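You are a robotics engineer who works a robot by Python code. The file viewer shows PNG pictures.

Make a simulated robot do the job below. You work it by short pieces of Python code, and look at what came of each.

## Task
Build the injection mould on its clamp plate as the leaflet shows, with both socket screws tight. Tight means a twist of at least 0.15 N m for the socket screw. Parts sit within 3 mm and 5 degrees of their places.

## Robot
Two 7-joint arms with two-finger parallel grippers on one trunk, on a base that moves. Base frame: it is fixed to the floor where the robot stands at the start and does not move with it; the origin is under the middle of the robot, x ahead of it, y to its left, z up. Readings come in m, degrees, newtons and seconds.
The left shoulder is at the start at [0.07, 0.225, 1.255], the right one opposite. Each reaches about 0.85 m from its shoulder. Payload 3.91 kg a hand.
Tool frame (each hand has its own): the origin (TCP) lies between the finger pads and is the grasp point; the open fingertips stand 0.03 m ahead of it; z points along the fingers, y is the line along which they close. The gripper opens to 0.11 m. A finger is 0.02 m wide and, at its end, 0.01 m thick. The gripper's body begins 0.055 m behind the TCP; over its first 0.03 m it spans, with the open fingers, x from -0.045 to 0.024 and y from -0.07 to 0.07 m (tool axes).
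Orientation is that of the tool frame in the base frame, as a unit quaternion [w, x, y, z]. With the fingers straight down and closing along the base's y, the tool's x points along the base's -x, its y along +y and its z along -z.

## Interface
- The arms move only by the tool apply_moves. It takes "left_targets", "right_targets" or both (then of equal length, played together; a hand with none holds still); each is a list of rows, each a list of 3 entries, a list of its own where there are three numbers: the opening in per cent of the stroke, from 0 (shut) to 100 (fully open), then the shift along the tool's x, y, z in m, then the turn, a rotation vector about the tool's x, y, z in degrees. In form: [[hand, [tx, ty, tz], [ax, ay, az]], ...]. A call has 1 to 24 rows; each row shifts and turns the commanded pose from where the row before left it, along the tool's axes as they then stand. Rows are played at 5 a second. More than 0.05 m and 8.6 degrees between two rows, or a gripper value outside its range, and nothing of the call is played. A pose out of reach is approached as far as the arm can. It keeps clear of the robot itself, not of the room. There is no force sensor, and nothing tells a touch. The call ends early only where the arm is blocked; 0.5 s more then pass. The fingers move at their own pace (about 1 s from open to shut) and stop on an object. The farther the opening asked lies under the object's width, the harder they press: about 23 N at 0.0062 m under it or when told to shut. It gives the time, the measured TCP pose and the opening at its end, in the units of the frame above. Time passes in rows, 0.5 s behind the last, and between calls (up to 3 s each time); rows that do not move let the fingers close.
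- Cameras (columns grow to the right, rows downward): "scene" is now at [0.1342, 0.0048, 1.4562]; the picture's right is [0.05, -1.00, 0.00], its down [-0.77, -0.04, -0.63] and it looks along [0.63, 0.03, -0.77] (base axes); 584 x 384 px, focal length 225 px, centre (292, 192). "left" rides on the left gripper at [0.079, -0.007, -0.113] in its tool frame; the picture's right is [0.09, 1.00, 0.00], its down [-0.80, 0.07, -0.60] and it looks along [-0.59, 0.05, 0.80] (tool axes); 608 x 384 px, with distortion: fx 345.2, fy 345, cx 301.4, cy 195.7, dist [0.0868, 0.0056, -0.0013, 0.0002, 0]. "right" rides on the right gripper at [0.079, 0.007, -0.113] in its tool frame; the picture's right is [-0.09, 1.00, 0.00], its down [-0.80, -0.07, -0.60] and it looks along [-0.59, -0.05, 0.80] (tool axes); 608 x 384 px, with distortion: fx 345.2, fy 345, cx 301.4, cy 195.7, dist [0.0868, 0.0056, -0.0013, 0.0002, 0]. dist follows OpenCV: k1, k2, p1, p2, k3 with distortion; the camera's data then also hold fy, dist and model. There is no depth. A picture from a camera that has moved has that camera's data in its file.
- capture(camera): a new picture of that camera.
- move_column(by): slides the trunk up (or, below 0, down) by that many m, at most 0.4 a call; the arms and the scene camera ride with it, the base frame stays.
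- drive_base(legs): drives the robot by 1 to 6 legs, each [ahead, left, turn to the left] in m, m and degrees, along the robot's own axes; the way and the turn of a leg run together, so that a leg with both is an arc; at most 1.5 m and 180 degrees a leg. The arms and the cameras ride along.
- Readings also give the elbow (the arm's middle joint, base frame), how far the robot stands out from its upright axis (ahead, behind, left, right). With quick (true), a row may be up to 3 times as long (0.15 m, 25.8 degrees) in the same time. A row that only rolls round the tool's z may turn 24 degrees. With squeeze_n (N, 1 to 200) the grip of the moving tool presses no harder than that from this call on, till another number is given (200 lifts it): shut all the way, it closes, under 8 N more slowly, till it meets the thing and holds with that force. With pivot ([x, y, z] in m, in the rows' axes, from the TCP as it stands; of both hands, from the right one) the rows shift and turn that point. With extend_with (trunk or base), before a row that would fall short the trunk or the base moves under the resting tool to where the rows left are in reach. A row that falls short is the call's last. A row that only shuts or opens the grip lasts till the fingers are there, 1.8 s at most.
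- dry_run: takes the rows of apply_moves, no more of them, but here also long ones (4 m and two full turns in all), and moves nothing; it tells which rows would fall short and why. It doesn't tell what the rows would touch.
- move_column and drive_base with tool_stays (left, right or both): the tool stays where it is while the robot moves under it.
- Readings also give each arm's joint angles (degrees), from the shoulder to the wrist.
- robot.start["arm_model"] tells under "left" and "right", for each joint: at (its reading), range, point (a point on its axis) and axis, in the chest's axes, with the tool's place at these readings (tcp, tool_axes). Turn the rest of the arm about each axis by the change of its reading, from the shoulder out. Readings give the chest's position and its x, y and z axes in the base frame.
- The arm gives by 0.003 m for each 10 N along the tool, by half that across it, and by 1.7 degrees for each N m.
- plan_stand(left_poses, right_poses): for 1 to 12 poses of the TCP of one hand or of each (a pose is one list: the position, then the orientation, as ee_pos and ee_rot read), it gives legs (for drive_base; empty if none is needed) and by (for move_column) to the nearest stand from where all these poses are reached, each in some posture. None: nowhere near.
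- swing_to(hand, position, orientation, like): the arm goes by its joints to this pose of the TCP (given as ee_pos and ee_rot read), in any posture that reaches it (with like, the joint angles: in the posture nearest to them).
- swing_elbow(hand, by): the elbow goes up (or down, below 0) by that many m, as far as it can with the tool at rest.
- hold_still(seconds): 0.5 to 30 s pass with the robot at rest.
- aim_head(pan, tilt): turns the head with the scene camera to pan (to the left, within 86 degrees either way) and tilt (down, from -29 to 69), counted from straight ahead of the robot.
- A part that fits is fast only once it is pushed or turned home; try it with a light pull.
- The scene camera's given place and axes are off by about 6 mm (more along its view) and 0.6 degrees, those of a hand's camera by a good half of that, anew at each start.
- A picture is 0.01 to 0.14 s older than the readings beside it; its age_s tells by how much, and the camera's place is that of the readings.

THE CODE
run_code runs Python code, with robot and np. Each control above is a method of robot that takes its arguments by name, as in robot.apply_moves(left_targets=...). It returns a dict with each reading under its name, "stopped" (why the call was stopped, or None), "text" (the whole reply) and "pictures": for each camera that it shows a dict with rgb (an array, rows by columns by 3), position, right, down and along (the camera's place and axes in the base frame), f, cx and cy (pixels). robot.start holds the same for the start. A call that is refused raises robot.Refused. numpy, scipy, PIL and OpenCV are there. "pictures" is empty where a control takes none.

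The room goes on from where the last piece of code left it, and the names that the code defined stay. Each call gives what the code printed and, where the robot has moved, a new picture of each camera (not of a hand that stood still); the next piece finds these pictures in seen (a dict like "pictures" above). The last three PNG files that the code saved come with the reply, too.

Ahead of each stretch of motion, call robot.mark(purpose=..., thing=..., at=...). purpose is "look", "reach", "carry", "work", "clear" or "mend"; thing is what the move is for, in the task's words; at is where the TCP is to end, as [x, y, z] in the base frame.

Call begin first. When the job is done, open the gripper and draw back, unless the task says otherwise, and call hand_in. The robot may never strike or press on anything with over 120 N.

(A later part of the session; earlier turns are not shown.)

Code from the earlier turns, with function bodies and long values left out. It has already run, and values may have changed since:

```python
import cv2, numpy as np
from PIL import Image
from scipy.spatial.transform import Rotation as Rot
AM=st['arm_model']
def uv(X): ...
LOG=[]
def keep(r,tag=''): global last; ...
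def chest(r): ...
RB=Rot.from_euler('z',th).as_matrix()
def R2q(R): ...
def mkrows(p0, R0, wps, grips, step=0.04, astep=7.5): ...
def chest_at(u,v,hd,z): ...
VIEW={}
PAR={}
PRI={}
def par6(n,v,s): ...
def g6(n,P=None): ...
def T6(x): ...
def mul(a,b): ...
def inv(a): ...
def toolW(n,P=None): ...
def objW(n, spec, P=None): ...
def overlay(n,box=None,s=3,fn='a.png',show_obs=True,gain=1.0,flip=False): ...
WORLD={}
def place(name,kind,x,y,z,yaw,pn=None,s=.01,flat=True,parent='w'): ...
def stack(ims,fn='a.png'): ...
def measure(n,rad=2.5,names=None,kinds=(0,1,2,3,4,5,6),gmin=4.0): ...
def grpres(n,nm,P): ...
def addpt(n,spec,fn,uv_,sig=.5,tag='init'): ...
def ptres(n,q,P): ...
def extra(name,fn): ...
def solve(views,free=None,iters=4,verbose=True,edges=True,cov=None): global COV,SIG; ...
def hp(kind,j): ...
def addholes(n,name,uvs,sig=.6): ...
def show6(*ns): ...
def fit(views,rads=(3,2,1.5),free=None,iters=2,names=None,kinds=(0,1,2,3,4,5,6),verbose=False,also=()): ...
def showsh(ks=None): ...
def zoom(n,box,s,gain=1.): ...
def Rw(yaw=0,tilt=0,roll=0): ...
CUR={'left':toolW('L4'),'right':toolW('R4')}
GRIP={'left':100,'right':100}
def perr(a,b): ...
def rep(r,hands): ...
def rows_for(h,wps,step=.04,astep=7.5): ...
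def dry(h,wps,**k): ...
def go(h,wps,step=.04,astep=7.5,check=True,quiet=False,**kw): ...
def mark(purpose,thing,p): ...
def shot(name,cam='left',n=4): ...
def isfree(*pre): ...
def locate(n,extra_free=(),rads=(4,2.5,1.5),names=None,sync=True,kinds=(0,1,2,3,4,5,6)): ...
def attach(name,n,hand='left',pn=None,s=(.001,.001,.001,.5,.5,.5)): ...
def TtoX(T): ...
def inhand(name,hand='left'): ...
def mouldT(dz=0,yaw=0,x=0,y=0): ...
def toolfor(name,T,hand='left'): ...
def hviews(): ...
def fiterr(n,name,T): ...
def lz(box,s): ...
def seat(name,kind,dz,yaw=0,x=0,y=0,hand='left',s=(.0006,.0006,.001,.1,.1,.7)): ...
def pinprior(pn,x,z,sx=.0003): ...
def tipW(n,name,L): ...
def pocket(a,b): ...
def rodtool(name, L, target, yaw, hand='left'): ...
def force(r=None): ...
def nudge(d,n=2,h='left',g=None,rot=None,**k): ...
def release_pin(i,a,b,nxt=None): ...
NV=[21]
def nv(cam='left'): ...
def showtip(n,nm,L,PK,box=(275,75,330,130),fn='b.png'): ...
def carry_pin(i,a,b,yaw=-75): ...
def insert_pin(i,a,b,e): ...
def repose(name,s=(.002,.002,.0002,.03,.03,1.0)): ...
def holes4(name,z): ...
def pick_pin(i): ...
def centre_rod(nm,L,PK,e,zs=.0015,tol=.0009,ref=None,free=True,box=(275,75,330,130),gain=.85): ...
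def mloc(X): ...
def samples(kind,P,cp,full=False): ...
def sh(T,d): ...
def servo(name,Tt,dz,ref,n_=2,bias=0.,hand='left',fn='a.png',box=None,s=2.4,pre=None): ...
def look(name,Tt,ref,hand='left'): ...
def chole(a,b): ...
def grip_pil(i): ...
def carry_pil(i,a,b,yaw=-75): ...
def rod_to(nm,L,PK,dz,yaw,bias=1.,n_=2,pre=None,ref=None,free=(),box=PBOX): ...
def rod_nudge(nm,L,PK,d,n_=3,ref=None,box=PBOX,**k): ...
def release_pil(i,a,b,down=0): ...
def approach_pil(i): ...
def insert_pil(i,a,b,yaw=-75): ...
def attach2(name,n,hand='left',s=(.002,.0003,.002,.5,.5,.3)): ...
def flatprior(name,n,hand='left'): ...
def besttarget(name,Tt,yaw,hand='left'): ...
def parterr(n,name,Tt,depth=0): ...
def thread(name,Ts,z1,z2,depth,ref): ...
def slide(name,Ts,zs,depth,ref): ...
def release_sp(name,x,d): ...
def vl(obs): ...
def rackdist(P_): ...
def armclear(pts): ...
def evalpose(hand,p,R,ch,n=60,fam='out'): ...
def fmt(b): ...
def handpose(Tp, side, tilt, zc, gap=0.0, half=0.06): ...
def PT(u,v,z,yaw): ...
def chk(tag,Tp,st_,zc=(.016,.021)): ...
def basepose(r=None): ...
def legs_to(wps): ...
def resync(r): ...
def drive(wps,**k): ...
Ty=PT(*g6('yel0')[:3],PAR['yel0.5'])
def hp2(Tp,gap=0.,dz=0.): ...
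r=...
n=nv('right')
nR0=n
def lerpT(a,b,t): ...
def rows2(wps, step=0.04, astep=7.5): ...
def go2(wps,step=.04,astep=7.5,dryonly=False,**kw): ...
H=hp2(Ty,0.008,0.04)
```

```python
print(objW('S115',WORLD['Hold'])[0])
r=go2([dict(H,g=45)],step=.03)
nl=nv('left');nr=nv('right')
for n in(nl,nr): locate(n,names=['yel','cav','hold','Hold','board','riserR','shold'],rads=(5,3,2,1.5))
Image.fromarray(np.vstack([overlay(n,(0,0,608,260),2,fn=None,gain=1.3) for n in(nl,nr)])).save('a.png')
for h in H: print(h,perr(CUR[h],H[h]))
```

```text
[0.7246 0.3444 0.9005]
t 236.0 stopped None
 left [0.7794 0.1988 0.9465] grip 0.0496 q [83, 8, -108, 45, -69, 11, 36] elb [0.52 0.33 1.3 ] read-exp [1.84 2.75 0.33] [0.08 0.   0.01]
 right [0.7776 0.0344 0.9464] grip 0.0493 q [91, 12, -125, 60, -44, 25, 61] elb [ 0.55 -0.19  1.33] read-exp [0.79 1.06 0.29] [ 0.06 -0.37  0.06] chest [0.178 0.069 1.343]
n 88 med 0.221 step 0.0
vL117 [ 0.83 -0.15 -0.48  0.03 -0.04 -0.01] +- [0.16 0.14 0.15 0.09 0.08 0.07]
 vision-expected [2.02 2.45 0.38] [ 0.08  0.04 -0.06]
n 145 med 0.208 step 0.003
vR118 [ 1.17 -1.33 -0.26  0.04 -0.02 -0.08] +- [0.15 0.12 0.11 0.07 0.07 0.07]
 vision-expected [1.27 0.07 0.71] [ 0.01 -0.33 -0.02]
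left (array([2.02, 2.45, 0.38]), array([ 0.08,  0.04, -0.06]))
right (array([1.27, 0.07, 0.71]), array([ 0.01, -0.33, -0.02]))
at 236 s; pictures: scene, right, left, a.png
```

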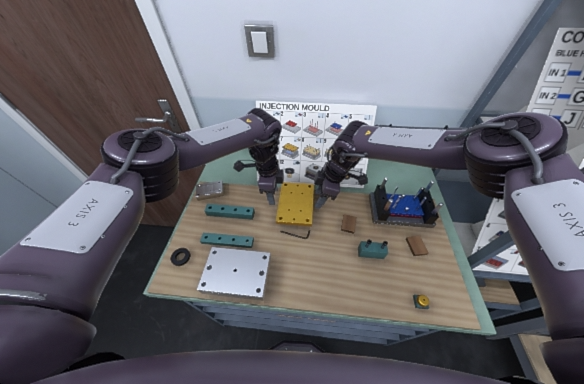

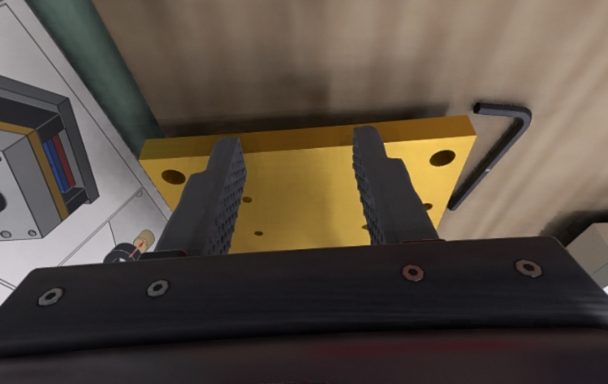

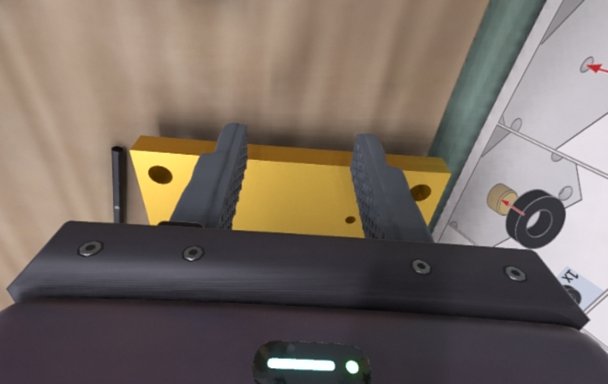

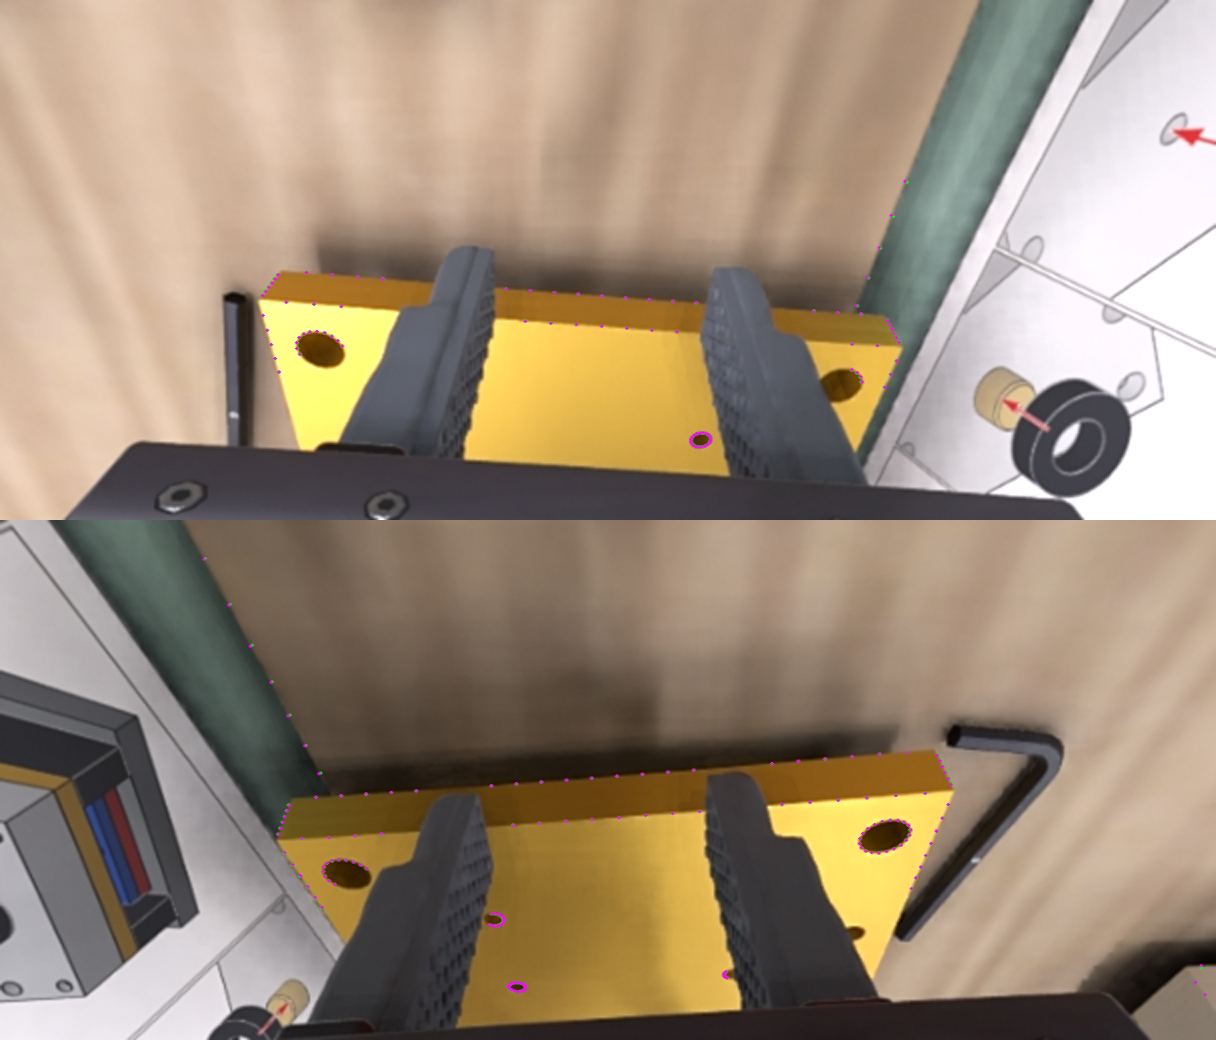

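```python
def look2(names,free=(),rads=(3,2,1.5),save=True,sync=True):
    global nl,nr
    nl=nv('left');nr=nv('right')
    fit([nl,nr],rads,isfree('v'+nl,'v'+nr,*free),names=names)
    for n in(nl,nr):
        h=VIEW[n]['cam'];T=toolW(n);show6('v'+n);print('  ',h,'vision-expected',*perr(T,VIEW[n]['exp']))
        if sync: CUR[h]=T
    if save: Image.fromarray(np.vstack([overlay(n,(0,0,608,260),2,fn=None,gain=1.3) for n in(nl,nr)])).save('a.png')
r=go2([dict(hp2(Ty,0.005,0.008),n=2),dict(hp2(Ty,0.003,0.),n=1)])
look2(['yel','cav','hold','Hold','board'])
H0=hp2(Ty,0,0)
for h in H0: print(h,perr(CUR[h],H0[h]))
```

```text
t 237.8 stopped None
 left [0.7748 0.1914 0.9056] grip 0.0496 q [78, 4, -110, 38, -66, 11, 35] elb [0.52 0.32 1.27] read-exp [-2.7   0.35 -0.57] [0.08 0.   0.01]
 right [0.7737 0.0409 0.9061] grip 0.0493 q [86, 9, -126, 54, -42, 25, 60] elb [ 0.55 -0.17  1.31] read-exp [-3.13  2.59 -0.01] [ 0.04  0.14 -0.03] chest [0.178 0.069 1.343]
n 112 med 0.182 step 0.029
vL119 [ 1.01 -0.48  0.24  0.02 -0.04 -0.02] +- [0.14 0.13 0.14 0.1  0.08 0.08]
   left vision-expected [-1.45 -0.25 -1.35] [ 0.13  0.   -0.01]
vR120 [ 1.06 -0.7   0.07  0.01  0.01 -0.07] +- [0.14 0.16 0.11 0.1  0.07 0.08]
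   right vision-expected [-1.92  1.18  0.69] [-0.02  0.2  -0.05]
left (array([-1.44,  2.75, -1.35]), array([ 0.13,  0.  , -0.01]))
right (array([-1.94, -1.82,  0.69]), array([-0.02,  0.2 , -0.05]))
at 238 s; pictures: scene, right, left, a.png
```

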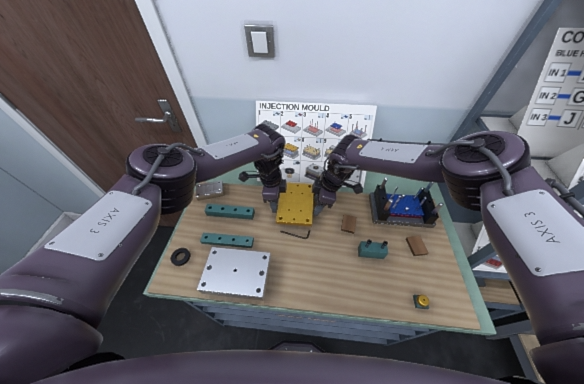

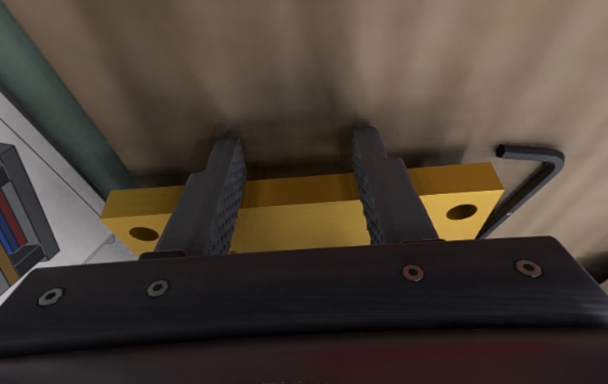

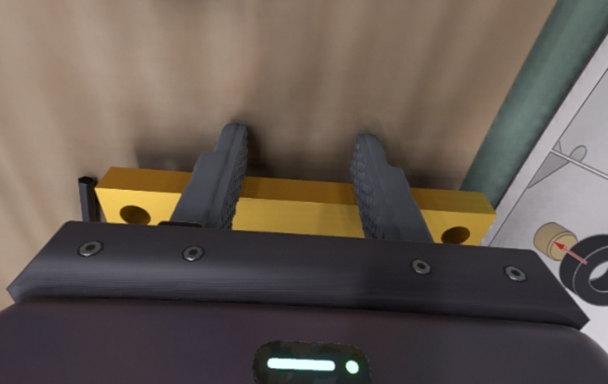

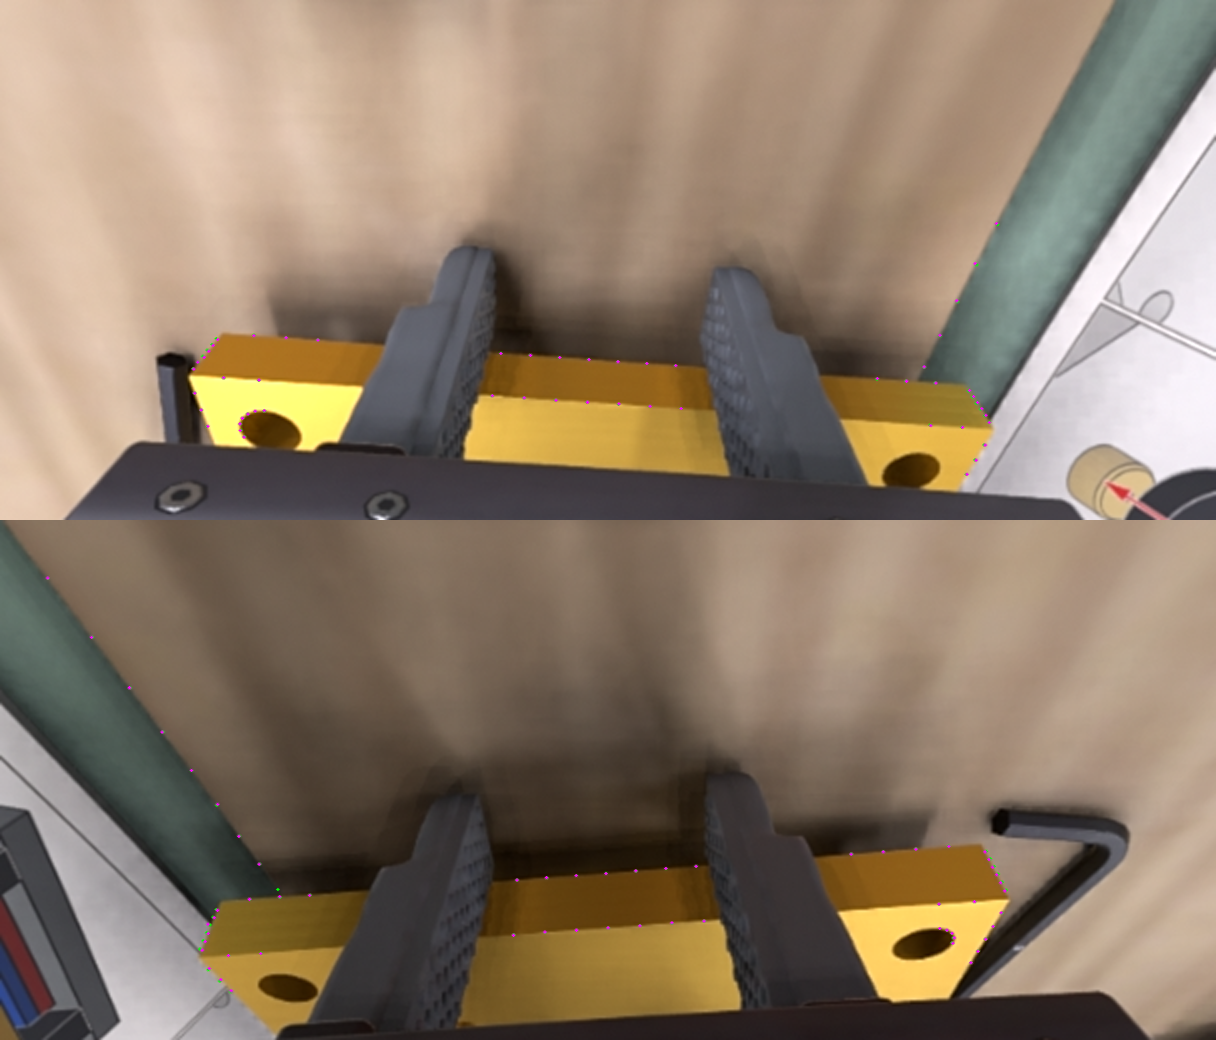

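```python
mark('carry','support plate',[0.858,-0.25,0.96])
Hs=hp2(sh(Ty,[-.0012,0,-.0003]),-0.004,0.)
rbefore=last
r=go2([dict(Hs,n=3)])
pn=repose('yel',s=(.002,.002,.0003,.1,.1,1.))
look2(['yel','cav','hold','Hold','board'],free=(pn,),sync=False)
show6(pn)
for h,n in(('left',nl),('right',nr)): print(h,perr(toolW(n),hp2(T6(g6(pn)),0,0)[h]))
```

```text
t 238.9 stopped None
 left [0.7754 0.1878 0.9041] grip 0.0497 q [78, 3, -110, 36, -66, 12, 35] elb [0.52 0.31 1.27] read-exp [-0.9   3.79 -1.77] [0.23 0.18 0.08]
 right [0.7772 0.0413 0.9047] grip 0.0490 q [85, 8, -126, 53, -42, 26, 60] elb [ 0.55 -0.16  1.3 ] read-exp [ 1.52 -4.05 -1.11] [-0.3   0.11  0.05] chest [0.178 0.069 1.342]
n 116 med 0.163 step 0.011
vL121 [ 0.81  0.64  0.01  0.01 -0.01  0.01] +- [0.31 0.43 0.28 0.1  0.1  0.09]
   left vision-expected [-0.06  4.65 -1.37] [0.23 0.16 0.09]
vR122 [-0.57 -0.64 -0.09 -0.01 -0.02  0.04] +- [0.25 0.43 0.25 0.1  0.09 0.09]
   right vision-expected [ 0.37 -4.71 -0.33] [-0.35  0.06  0.12]
yel_120 [776.62 117.33 900.75  -0.02   0.02  -0.22] +- [0.29 0.43 0.23 0.09 0.07 0.12]
left (array([-0.65,  0.7 , -1.7 ]), array([0.25, 0.13, 0.04]))
right (array([-0.31, -0.66, -0.72]), array([-0.34,  0.04,  0.07]))
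at 239 s; pictures: scene, a.png
```

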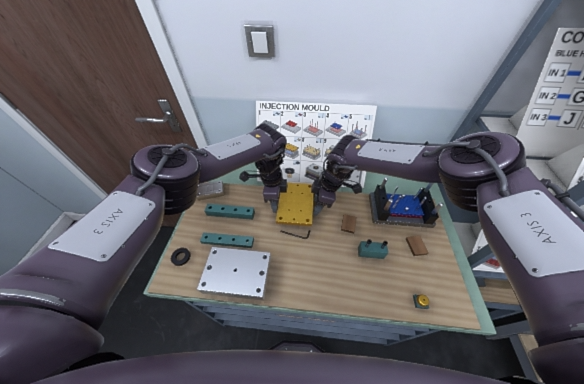

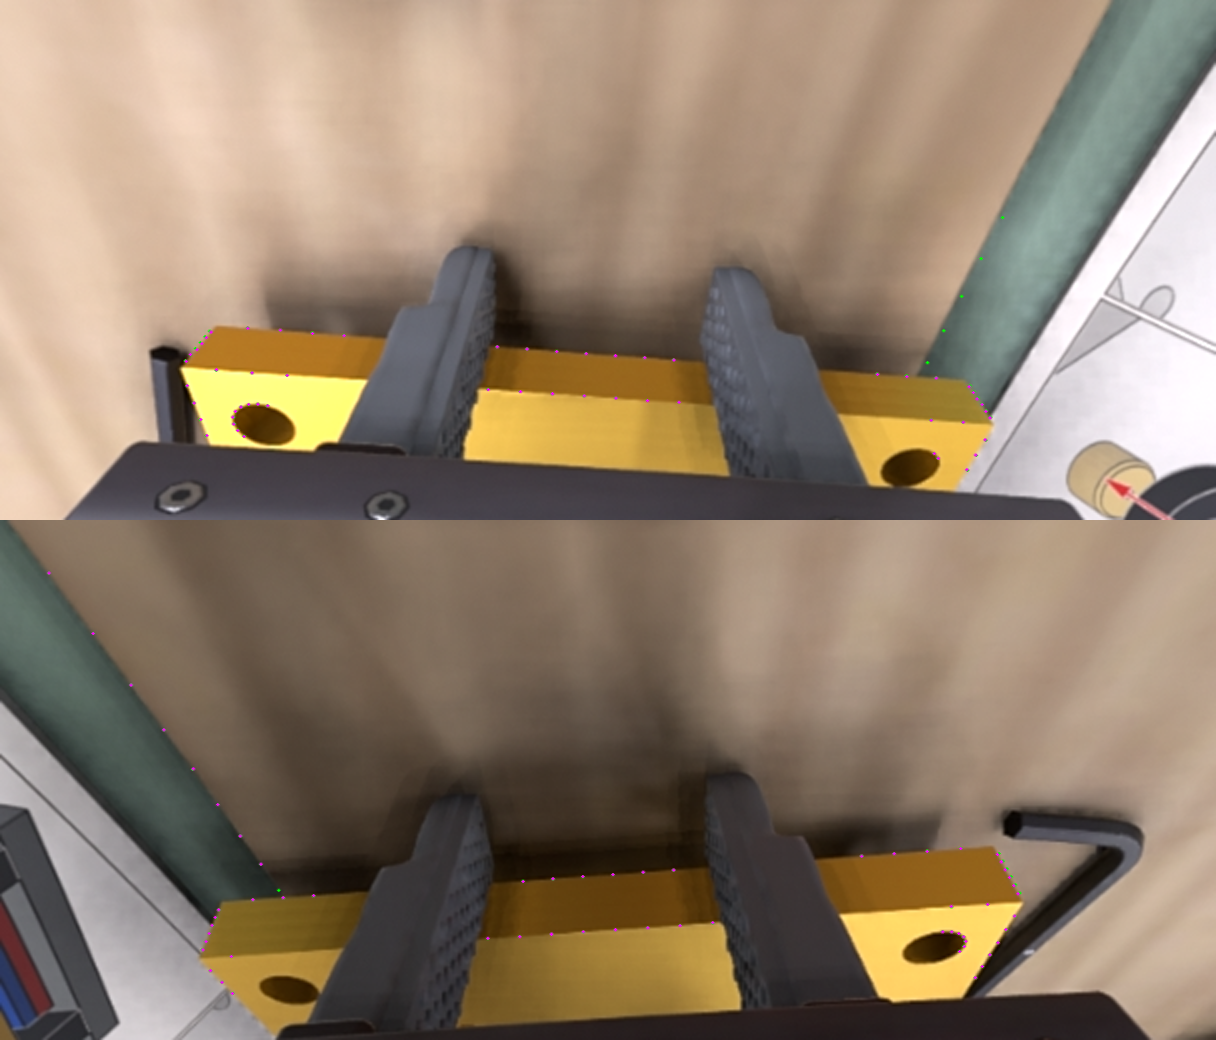

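```python
Tpl=T6(g6(pn))
REL0={h:mul(inv(Tpl),toolW(n)) for h,n in(('left',nl),('right',nr))}
r=go2([dict({h:sh(CUR[h],[0,0,.008]) for h in CUR if h in('left','right')},n=2)])
def look_plate(name,guess,refs,s=(.003,.003,.003,1.,1.,1.),rads=(4,2.5,1.5),save=True):
    global pn
    sp=WORLD[name];pn='%s_%d'%(name,NV[0]);par6(pn,TtoX(guess),s);WORLD[name]=(sp[0],pn,'w')
    look2([name]+refs,free=(pn,),sync=False,rads=rads,save=save);show6(pn)
    T=T6(g6(pn))
    for h,n in(('left',nl),('right',nr)): print(h,'slip (plate frame)',*perr(mul(inv(T),toolW(n)),REL0[h]))
    return T
Tpl=look_plate('yel',sh(Tpl,[0,0,.006]),['cav','hold','Hold','board'])
```

```text
t 239.7 stopped None
 left [0.7765 0.1875 0.9103] grip 0.0496 q [79, 4, -110, 38, -67, 11, 35] elb [0.52 0.31 1.28] read-exp [ 0.24  3.5  -3.57] [0.32 0.1  0.17]
 right [0.7763 0.0402 0.9108] grip 0.0492 q [86, 9, -126, 54, -43, 25, 60] elb [ 0.55 -0.17  1.31] read-exp [ 0.63 -5.15 -3.01] [-0.54  0.01  0.12] chest [0.18  0.069 1.341]
n 77 med 0.35 step 0.041
vL123 [ 0.93  0.26  0.09  0.01 -0.07 -0.03] +- [0.31 0.46 0.46 0.1  0.1  0.1 ]
   left vision-expected [ 1.77  3.16 -3.66] [0.28 0.05 0.13]
vR124 [ 0.31 -0.27  0.65  0.06  0.01 -0.02] +- [0.3  0.45 0.41 0.1  0.1  0.09]
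   right vision-expected [ 0.86 -5.56 -2.29] [-0.54  0.02  0.06]
yel_122 [777.18 117.1  906.5    0.09  -0.4   -0.73] +- [0.32 0.45 0.39 0.29 0.14 0.16]
left slip (plate frame) [ 0.68 -1.24 -0.17] [-0.06  0.31  0.54]
right slip (plate frame) [ 0.64 -0.61  0.45] [-0.3   0.37  0.45]
at 240 s; pictures: scene, right, left, a.png
```

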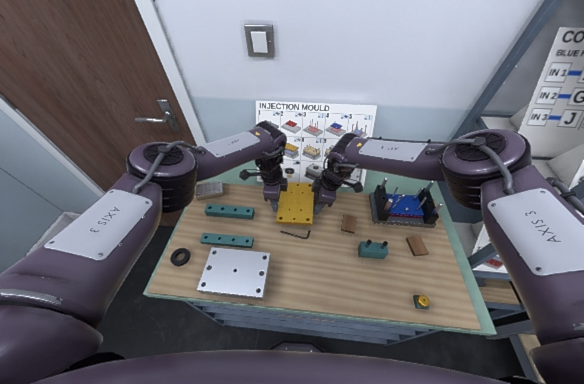

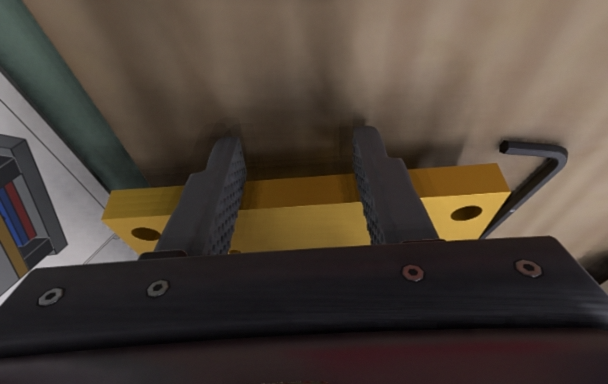

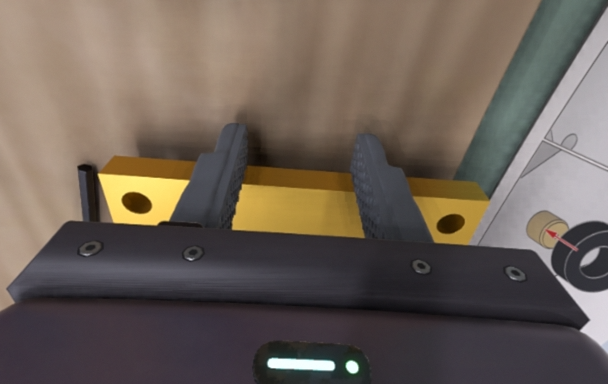

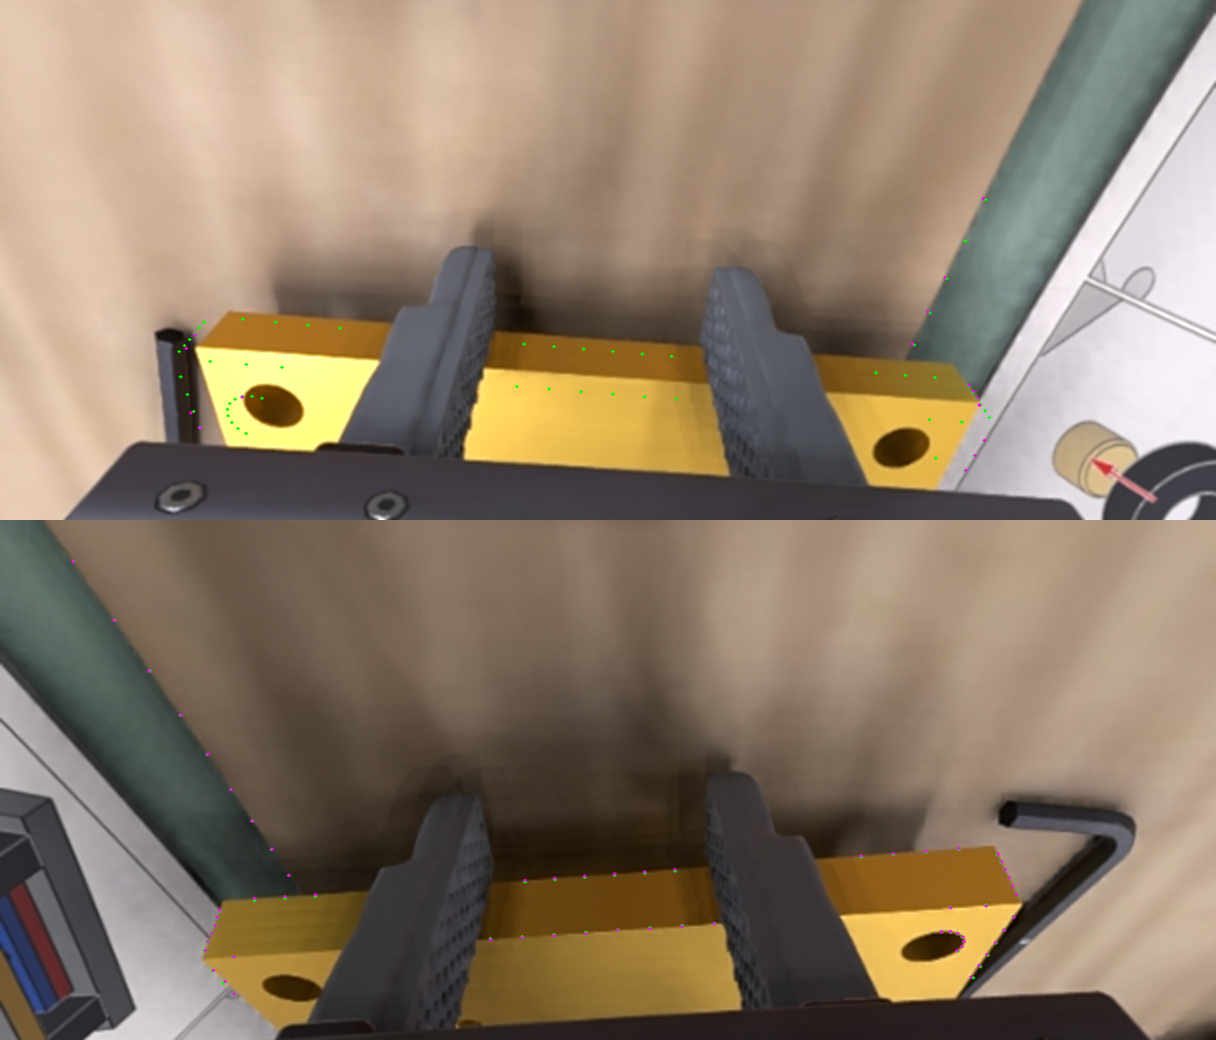

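```python
for tag,r_ in LOG[-7:]:
    c_,Rc=chest(r_);print(round(r_['time'],1),uv(c_)[0].round(5),np.degrees(Rot.from_matrix(RB.T@Rc).as_rotvec()).round(3),r_.get('trunk travel'))
par6(pn,[.777,.1173,.9023,-3.,0,-.3],(.003,.003,.003,2.,1.,1.))
for n in(nl,nr):
    for i in range(6): PAR['v%s.%d'%(n,i)]=0.
fit([nl,nr],(6,4,2.5,1.5),isfree('v'+nl,'v'+nr,pn),names=['yel','board'])
show6(pn,'v'+nl,'v'+nr);T=T6(g6(pn))
for h,n in(('left',nl),('right',nr)): print(h,'slip',*perr(mul(inv(T),toolW(n)),REL0[h]),'defl',*perr(toolW(n),CUR[h]))
Image.fromarray(np.vstack([overlay(n,(0,0,608,260),2,fn=None,gain=1.3) for n in(nl,nr)])).save('a.png')
print(last['text'])
```

```text
226.1 [0.1754 0.0698 1.3839] [-0.055  0.187  2.621] None
227.2 [0.1759 0.0693 1.3441] [-0.009  0.183  2.598] None
233.2 [0.1779 0.07   1.3431] [-0.028  0.274  2.598] None
236.0 [0.1781 0.0688 1.3433] [-0.008  0.315  2.598] None
237.8 [0.1781 0.0688 1.3433] [-0.008  0.315  2.598] None
238.9 [0.1778 0.0692 1.3425] [-0.012  0.292  2.604] None
239.7 [0.1804 0.0686 1.3413] [-0.007  0.361  2.592] None
n 124 med 0.191 step 0.047
yel_122 [777.85 116.65 903.09  -2.52   0.05  -0.31] +- [0.3  0.43 0.37 0.25 0.11 0.11]
vL123 [ 0.45  0.64  1.    0.01 -0.07 -0.07] +- [0.29 0.43 0.44 0.1  0.1  0.09]
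vR124 [ 0.96 -0.64 -0.21  0.    0.   -0.05] +- [0.29 0.43 0.39 0.1  0.09 0.09]
left slip [ 0.   -0.86  7.36] [ 2.56 -0.12  0.09] defl [ 1.29  3.54 -2.75] [0.29 0.05 0.09]
right slip [ 0.03 -0.8  -0.53] [ 2.26 -0.08  0.  ] defl [ 1.51 -5.92 -3.15] [-0.59  0.    0.03]
time: 239.7
left_ee_pos: [0.7917, 0.1067, 0.9103]
left_ee_rot: [0.015, 0.743, 0.669, -0.018]
left_grip_width: 0.0496
left_joint angles: [79.0, 3.8, -109.8, 37.9, -66.8, 10.9, 35.2]
left_elbow: [0.5537, 0.2529, 1.2784]
right_ee_pos: [0.7763, -0.0398, 0.9108]
right_ee_rot: [0.1, -0.663, 0.737, 0.09]
right_grip_width: 0.0492
right_joint angles: [86.0, 8.8, -125.9, 54.1, -42.8, 25.1, 59.6]
right_elbow: [0.5276, -0.2268, 1.3105]
left joints allow a turn about the tool's z of: [230.0, -160.0]
right joints allow a turn about the tool's z of: [220.0, -250.0]
trunk travel left (down, up): [-0.84, 0.1]
robot x, y, heading: [0.1799, 0.0528, -3.2]
stands out: [0.668, 0.265, 0.304, 0.336]
chest position: [0.1865, 0.0497, 1.3413]
chest axes: [[0.9983, -0.0577, -0.0063], [0.0577, 0.9983, 0.0], [0.0063, -0.0004, 1.0]]
head pan, tilt: [2.6, 50.6]
at 240 s; pictures: a.png
```

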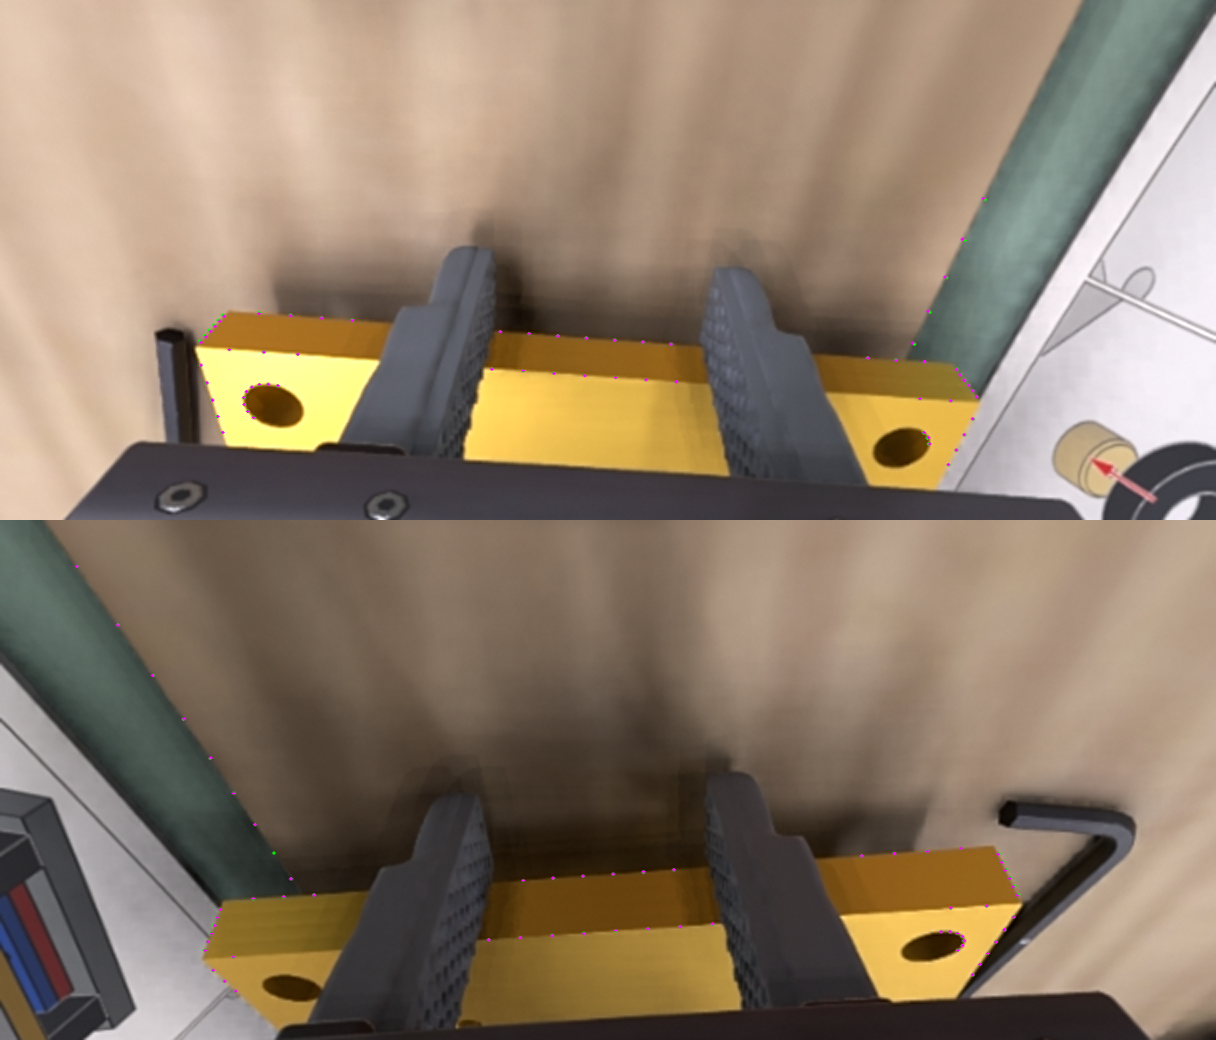

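```python
print(AM['left']['range'],AM['right']['range'])
print(np.round(AM['left']['point'],3),np.round(AM['left']['tcp'],3))
import time
t0=time.time()
def ev(h,T,st_):
    b=evalpose(h,*T,chest_at(*st_),30);return 'none' if b is None else 'm%d c%.2f q%s'%(b[0],b[2],np.round(b[1]).astype(int).tolist())
for st_ in[(0.185,-0.1395,-29.9,1.34),(0.185,-0.1395,-29.9,1.28),(0.185,-0.1395,-29.9,1.22),(0.185,-0.18,-40,1.28),(0.185,-0.22,-40,1.28),(0.185,-0.14,-45,1.28)]:
  for z in(1.015,.954):
    Tp=PT(.7877,-.2503,z,-90.4)
    print(st_,z,'| L8',ev('left',handpose(Tp,'left',8,(.016,.024)),st_),'| L15',ev('left',handpose(Tp,'left',15,(.016,.024)),st_),'| R16',ev('right',handpose(Tp,'right',16,(.016,.024)),st_))
print(time.time()-t0)
```

```text
[[-66.0, 170.0], [-23.0, 147.0], [-147.0, 147.0], [2.0, 144.0], [-84.0, 84.0], [-115.0, 115.0], [-172.0, 172.0]] [[-66.0, 170.0], [-23.0, 147.0], [-147.0, 147.0], [2.0, 144.0], [-84.0, 84.0], [-115.0, 115.0], [-172.0, 172.0]]
[[0.066 0.154 0.   ]
 [0.066 0.224 0.   ]
 [0.068 0.304 0.042]
 [0.09  0.489 0.141]
 [0.365 0.412 0.123]
 [0.378 0.444 0.056]
 [0.378 0.444 0.001]] [ 0.379  0.444 -0.134]
(0.185, -0.1395, -29.9, 1.34) 1.015 | L8 m1 c0.15 q[90, 4, -146, 22, -69, 57, -34] | L15 none | R16 m9 c0.11 q[83, -14, -94, 56, -72, -15, 128]
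(0.185, -0.1395, -29.9, 1.34) 0.954 | L8 none | L15 none | R16 m8 c0.11 q[75, -15, -95, 50, -66, -19, 122]
(0.185, -0.1395, -29.9, 1.28) 1.015 | L8 none | L15 none | R16 m7 c0.11 q[91, -13, -93, 59, -76, -8, 133]
(0.185, -0.1395, -29.9, 1.28) 0.954 | L8 m1 c0.15 q[91, 4, -146, 22, -68, 57, -34] | L15 none | R16 m9 c0.11 q[83, -14, -94, 56, -72, -15, 128]
(0.185, -0.1395, -29.9, 1.22) 1.015 | L8 none | L15 none | R16 m9 c0.12 q[104, -14, -99, 62, -75, 6, 138]
(0.185, -0.1395, -29.9, 1.22) 0.954 | L8 none | L15 none | R16 m7 c0.11 q[91, -13, -93, 59, -76, -9, 132]
(0.185, -0.18, -40, 1.28) 1.015 | L8 m1 c0.17 q[104, 40, -121, 55, -83, 27, -37] | L15 m1 c0.15 q[103, 29, -137, 42, -83, 49, -45] | R16 none
(0.185, -0.18, -40, 1.28) 0.954 | L8 m1 c0.17 q[91, 40, -107, 50, -83, 17, -41] | L15 m1 c0.15 q[92, 29, -127, 33, -83, 41, -48] | R16 none
(0.185, -0.22, -40, 1.28) 1.015 | L8 m1 c0.17 q[106, 47, -122, 61, -83, 25, -39] | L15 m1 c0.15 q[106, 37, -135, 50, -83, 43, -45] | R16 none
(0.185, -0.22, -40, 1.28) 0.954 | L8 m1 c0.18 q[91, 48, -106, 56, -83, 15, -42] | L15 m1 c0.16 q[94, 38, -123, 43, -83, 35, -48] | R16 none
(0.185, -0.14, -45, 1.28) 1.015 | L8 m1 c0.17 q[104, 43, -121, 56, -83, 27, -35] | L15 m1 c0.15 q[103, 33, -136, 43, -83, 47, -42] | R16 none
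(0.185, -0.14, -45, 1.28) 0.954 | L8 m1 c0.18 q[90, 43, -106, 50, -83, 17, -38] | L15 m1 c0.15 q[92, 32, -125, 35, -83, 40, -45] | R16 none
1.8179645538330078
at 240 s; pictures: none, as the robot has not moved
```

```python
r=go2([dict(left=sh(CUR['left'],[0,-.006,0]),right=sh(CUR['right'],[0,.006,0]),n=3)])
c_,Rc=chest(r);print(uv(c_)[0].round(5),np.degrees(Rot.from_matrix(RB.T@Rc).as_rotvec()).round(3))
Tpl=look_plate('yel',T,['board'],rads=(4,2.5,1.5))
```

```text
t 240.6 stopped None
 left [0.7771 0.1881 0.9106] grip 0.0496 q [79, 3, -110, 38, -67, 10, 36] elb [0.53 0.31 1.28] read-exp [ 0.78 10.06 -3.27] [1.05 0.06 0.42]
 right [0.7773 0.0404 0.9084] grip 0.0492 q [86, 8, -126, 53, -43, 25, 60] elb [ 0.55 -0.16  1.31] read-exp [  1.62 -10.94  -5.41] [-1.28  0.04  0.21] chest [0.181 0.069 1.341]
[0.1807 0.0686 1.3413] [-0.008  0.378  2.598]
n 123 med 0.185 step 0.011
vL125 [ 0.29  0.36  0.55  0.03 -0.06 -0.08] +- [0.28 0.43 0.43 0.1  0.09 0.09]
   left vision-expected [ 1.45  9.85 -2.17] [1.16 0.07 0.32]
vR126 [ 0.53 -0.39 -0.14  0.02  0.03 -0.06] +- [0.28 0.43 0.39 0.1  0.09 0.09]
   right vision-expected [  2.21 -10.96  -5.17] [-1.29  0.02  0.17]
yel_124 [778.25 117.05 902.14  -1.26   0.05  -0.06] +- [0.29 0.43 0.37 0.23 0.11 0.11]
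left slip (plate frame) [ 0.09 -0.75  7.33] [ 2.17 -0.11  0.06]
right slip (plate frame) [-0.01 -0.1   0.12] [ 0.3  -0.06 -0.11]
at 241 s; pictures: scene, a.png
```

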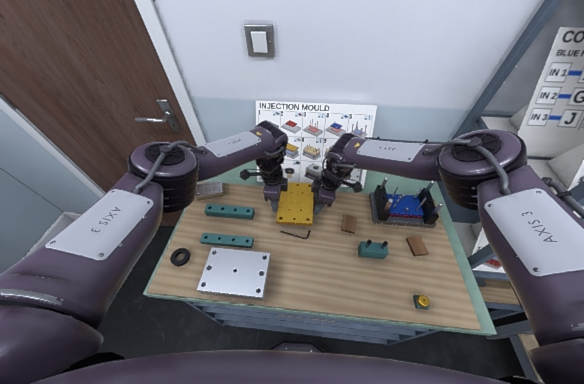

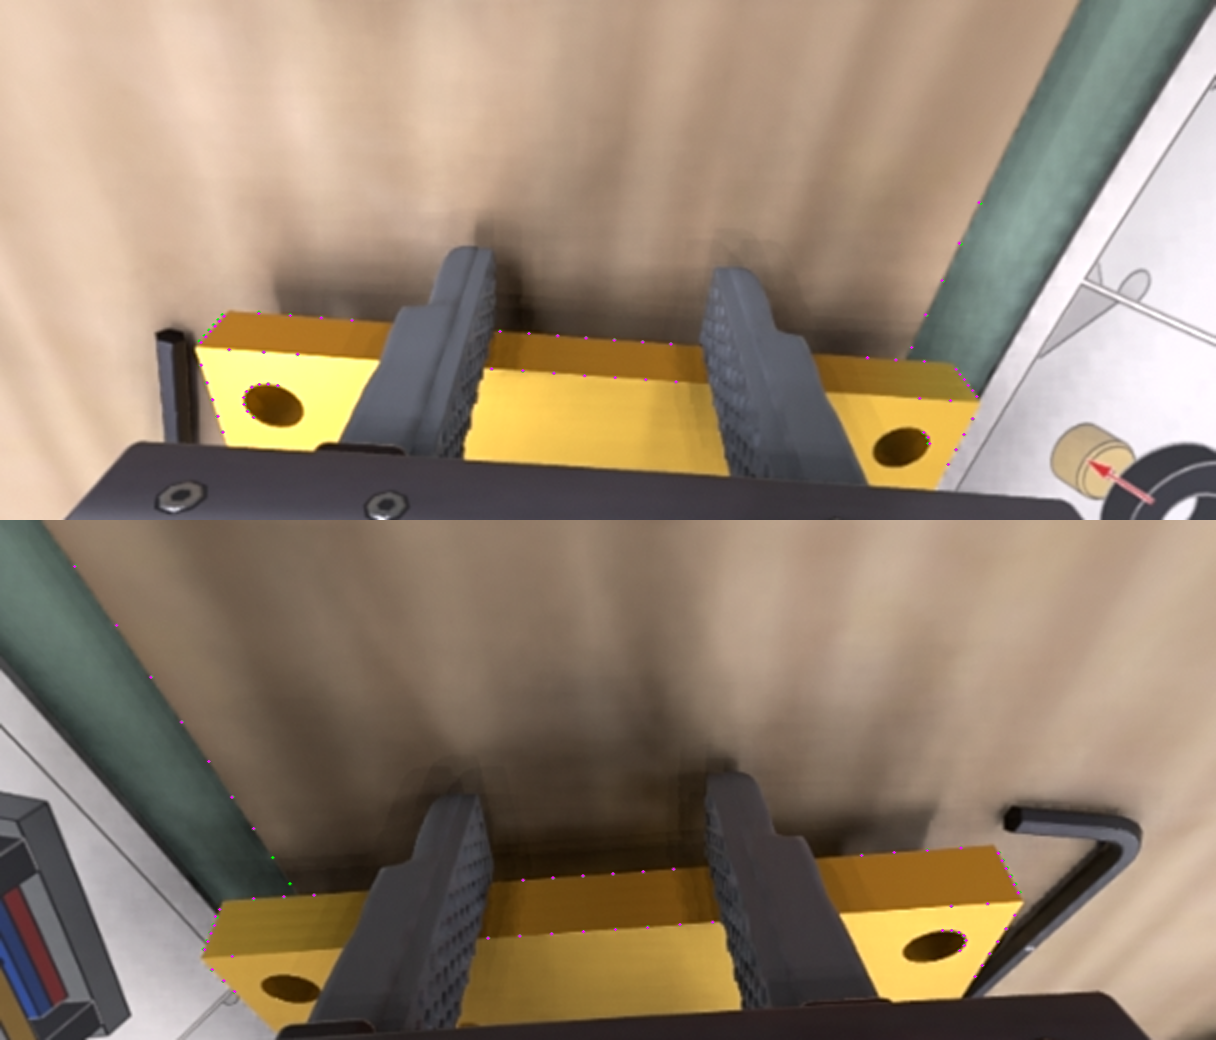

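```python
REL0={h:mul(inv(Tpl),toolW(n)) for h,n in(('left',nl),('right',nr))}
r=go2([dict(left=sh(CUR['left'],[0,0,.008]),right=sh(CUR['right'],[0,0,.005]),n=2)])
c_,Rc=chest(r);print(uv(c_)[0].round(5),np.degrees(Rot.from_matrix(RB.T@Rc).as_rotvec()).round(3))
Tpl=look_plate('yel',T6([.778,.117,.9065,-.5,0,-.1]),['board'],rads=(8,6,4,2.5,1.5),s=(.003,.003,.003,2.,1.,1.))
```

```text
t 241.3 stopped None
 left [0.7766 0.187  0.9173] grip 0.0496 q [80, 4, -109, 40, -68, 10, 36] elb [0.52 0.31 1.28] read-exp [ 0.29  9.   -4.57] [1.46 0.   0.49]
 right [0.7773 0.0413 0.9131] grip 0.0492 q [86, 8, -126, 54, -44, 25, 60] elb [ 0.55 -0.17  1.31] read-exp [  1.62 -10.04  -5.71] [-1.28  0.02  0.37] chest [0.181 0.069 1.341]
[0.1806 0.0687 1.3413] [-0.008  0.373  2.598]
n 124 med 0.167 step 0.001
vL127 [ 0.46  0.41  0.53  0.02 -0.06 -0.06] +- [0.28 0.43 0.43 0.1  0.09 0.09]
   left vision-expected [ 0.53  9.91 -3.66] [1.48 0.01 0.44]
vR128 [ 0.09 -0.41 -0.39  0.02  0.04 -0.04] +- [0.28 0.43 0.4  0.1  0.09 0.09]
   right vision-expected [  1.71 -10.82  -6.03] [-1.36  0.05  0.32]
yel_126 [777.49 116.92 907.4   -0.15   0.03   0.06] +- [0.29 0.43 0.38 0.24 0.11 0.11]
left slip (plate frame) [-0.01  0.39 -0.1 ] [-0.78 -0.05 -0.  ]
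right slip (plate frame) [0.1  0.38 0.35] [-1.16  0.04  0.03]
at 241 s; pictures: scene, right, left, a.png
```

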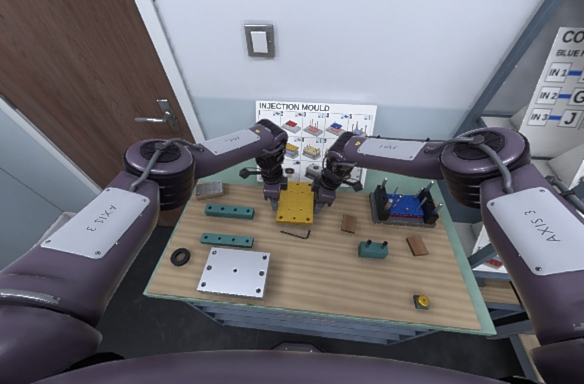

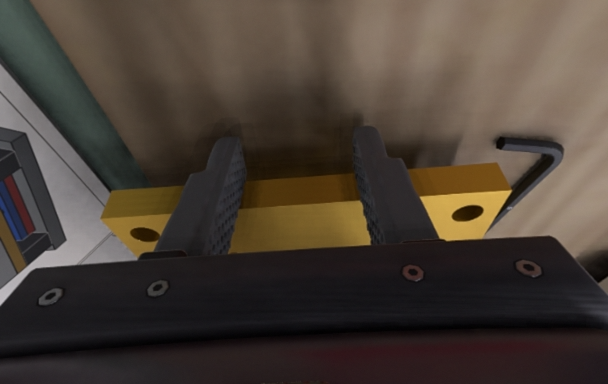

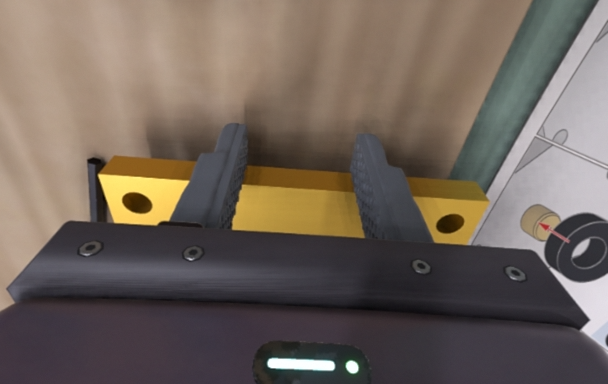

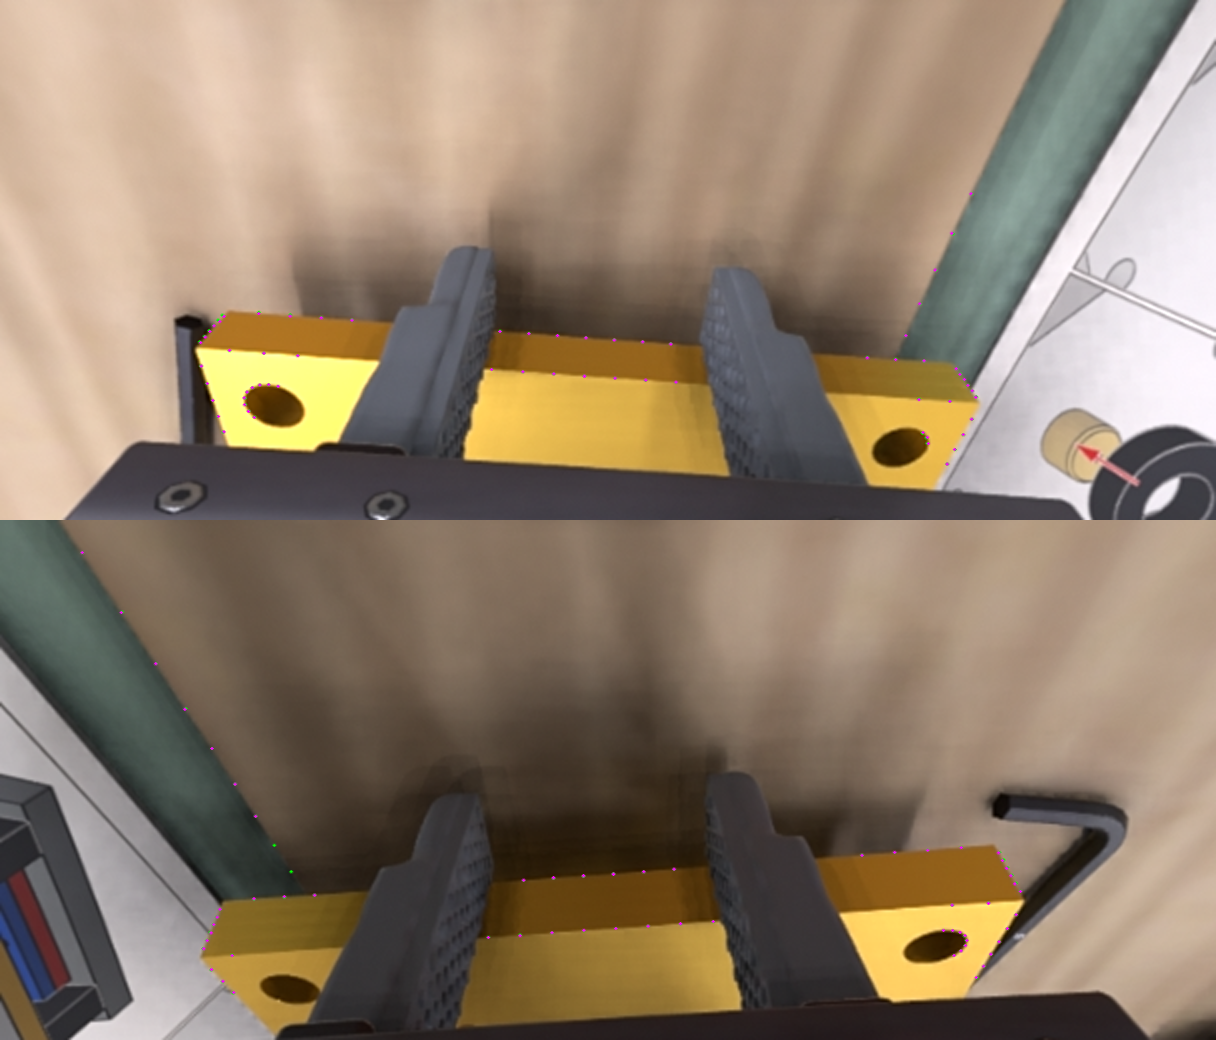

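```python
Tv=PT(*Tpl[0],0.)   # virtual (commanded) plate pose
RELC={h:mul(inv(Tv),CUR[h]) for h in('left','right')}
def tilt_about(T,deg,pt):
    Rr=Rot.from_euler('x',deg,degrees=True).as_matrix();pt=np.array(pt);return (pt+Rr@(T[0]-pt),Rr@T[1])
RELN={'left':sh(tilt_about(RELC['left'],-1.5,[0,.05,-.012]),[0,-.003,0.0005]),'right':sh(RELC['right'],[0,.003,.001])}
for h in RELN: print(h,RELC[h][0].round(4),RELN[h][0].round(4),RELN[h][1][:,2].round(3))
def hands(Tp,REL=None): REL=REL or RELN;return {h:mul(Tp,REL[h]) for h in REL}
b=basepose();st0=(b[0]+.004,b[1],b[2],1.341)
def inchest(x,y,z,yaw,b=b):
    a=np.radians(b[2]);return PT(b[0]+x*np.cos(a)-y*np.sin(a),b[1]+x*np.sin(a)+y*np.cos(a),z,b[2]+yaw)
for t in np.linspace(0,1,6):
    for z in(.95,1.0):
        Tp=inchest(.605-.025*t,.018+.188*t,z,-2.7-57.8*t);Hh=hands(Tp)
        print(round(t,2),z,Tp[0].round(3),'|',ev('left',Hh['left'],st0),'|',ev('right',Hh['right'],st0))
```

```text
left [-0.0012  0.0611  0.0145] [-0.0012  0.0588  0.0147] [-0.    -0.078 -0.997]
right [-0.0018 -0.0656  0.0114] [-0.0018 -0.0626  0.0124] [ 0.001  0.276 -0.961]
0.0 0.95 [0.777 0.118 0.95 ] | m8 c0.63 q[80, 7, -97, 41, -75, 3, 32] | m19 c0.26 q[81, 12, -100, 52, -64, 12, 45]
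0.0 1.0 [0.777 0.118 1.   ] | m4 c0.63 q[85, 9, -96, 47, -80, 5, 35] | m15 c0.25 q[86, 14, -98, 57, -69, 12, 47]
0.2 0.95 [0.77  0.155 0.95 ] | m10 c0.65 q[96, 6, -137, 54, -49, 34, 44] | m21 c0.27 q[80, 12, -98, 59, -62, 4, 63]
0.2 1.0 [0.77  0.155 1.   ] | m18 c0.65 q[96, 10, -121, 54, -66, 26, 33] | m16 c0.26 q[84, 13, -95, 64, -67, 5, 65]
0.4 0.95 [0.763 0.192 0.95 ] | m14 c0.68 q[86, 10, -114, 42, -69, 20, 9] | m22 c0.28 q[79, 8, -97, 62, -61, -3, 79]
0.4 1.0 [0.763 0.192 1.   ] | m6 c0.68 q[103, 9, -140, 58, -50, 39, 31] | m17 c0.28 q[84, 10, -95, 67, -66, -1, 83]
0.6 0.95 [0.757 0.23  0.95 ] | m6 c0.72 q[81, 11, -101, 31, -77, 11, -16] | m21 c0.32 q[77, 2, -95, 61, -63, -10, 94]
0.6 1.0 [0.757 0.23  1.   ] | m2 c0.72 q[87, 14, -101, 38, -82, 12, -13] | m16 c0.31 q[83, 3, -94, 66, -67, -7, 99]
0.8 0.95 [0.75  0.267 0.95 ] | m12 c0.73 q[85, 11, -118, 33, -72, 25, -23] | m16 c0.36 q[77, -7, -97, 56, -64, -13, 109]
0.8 1.0 [0.75  0.267 1.   ] | m9 c0.73 q[92, 14, -118, 40, -75, 26, -21] | m15 c0.35 q[83, -6, -95, 61, -68, -11, 114]
1.0 0.95 [0.743 0.304 0.95 ] | m13 c0.75 q[86, 11, -123, 30, -70, 30, -36] | m4 c0.41 q[76, -18, -96, 44, -66, -17, 120]
1.0 1.0 [0.743 0.304 1.   ] | m14 c0.75 q[96, 14, -133, 44, -66, 37, -27] | m6 c0.40 q[82, -17, -95, 50, -70, -14, 125]
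at 241 s; pictures: none, as the robot has not moved
```

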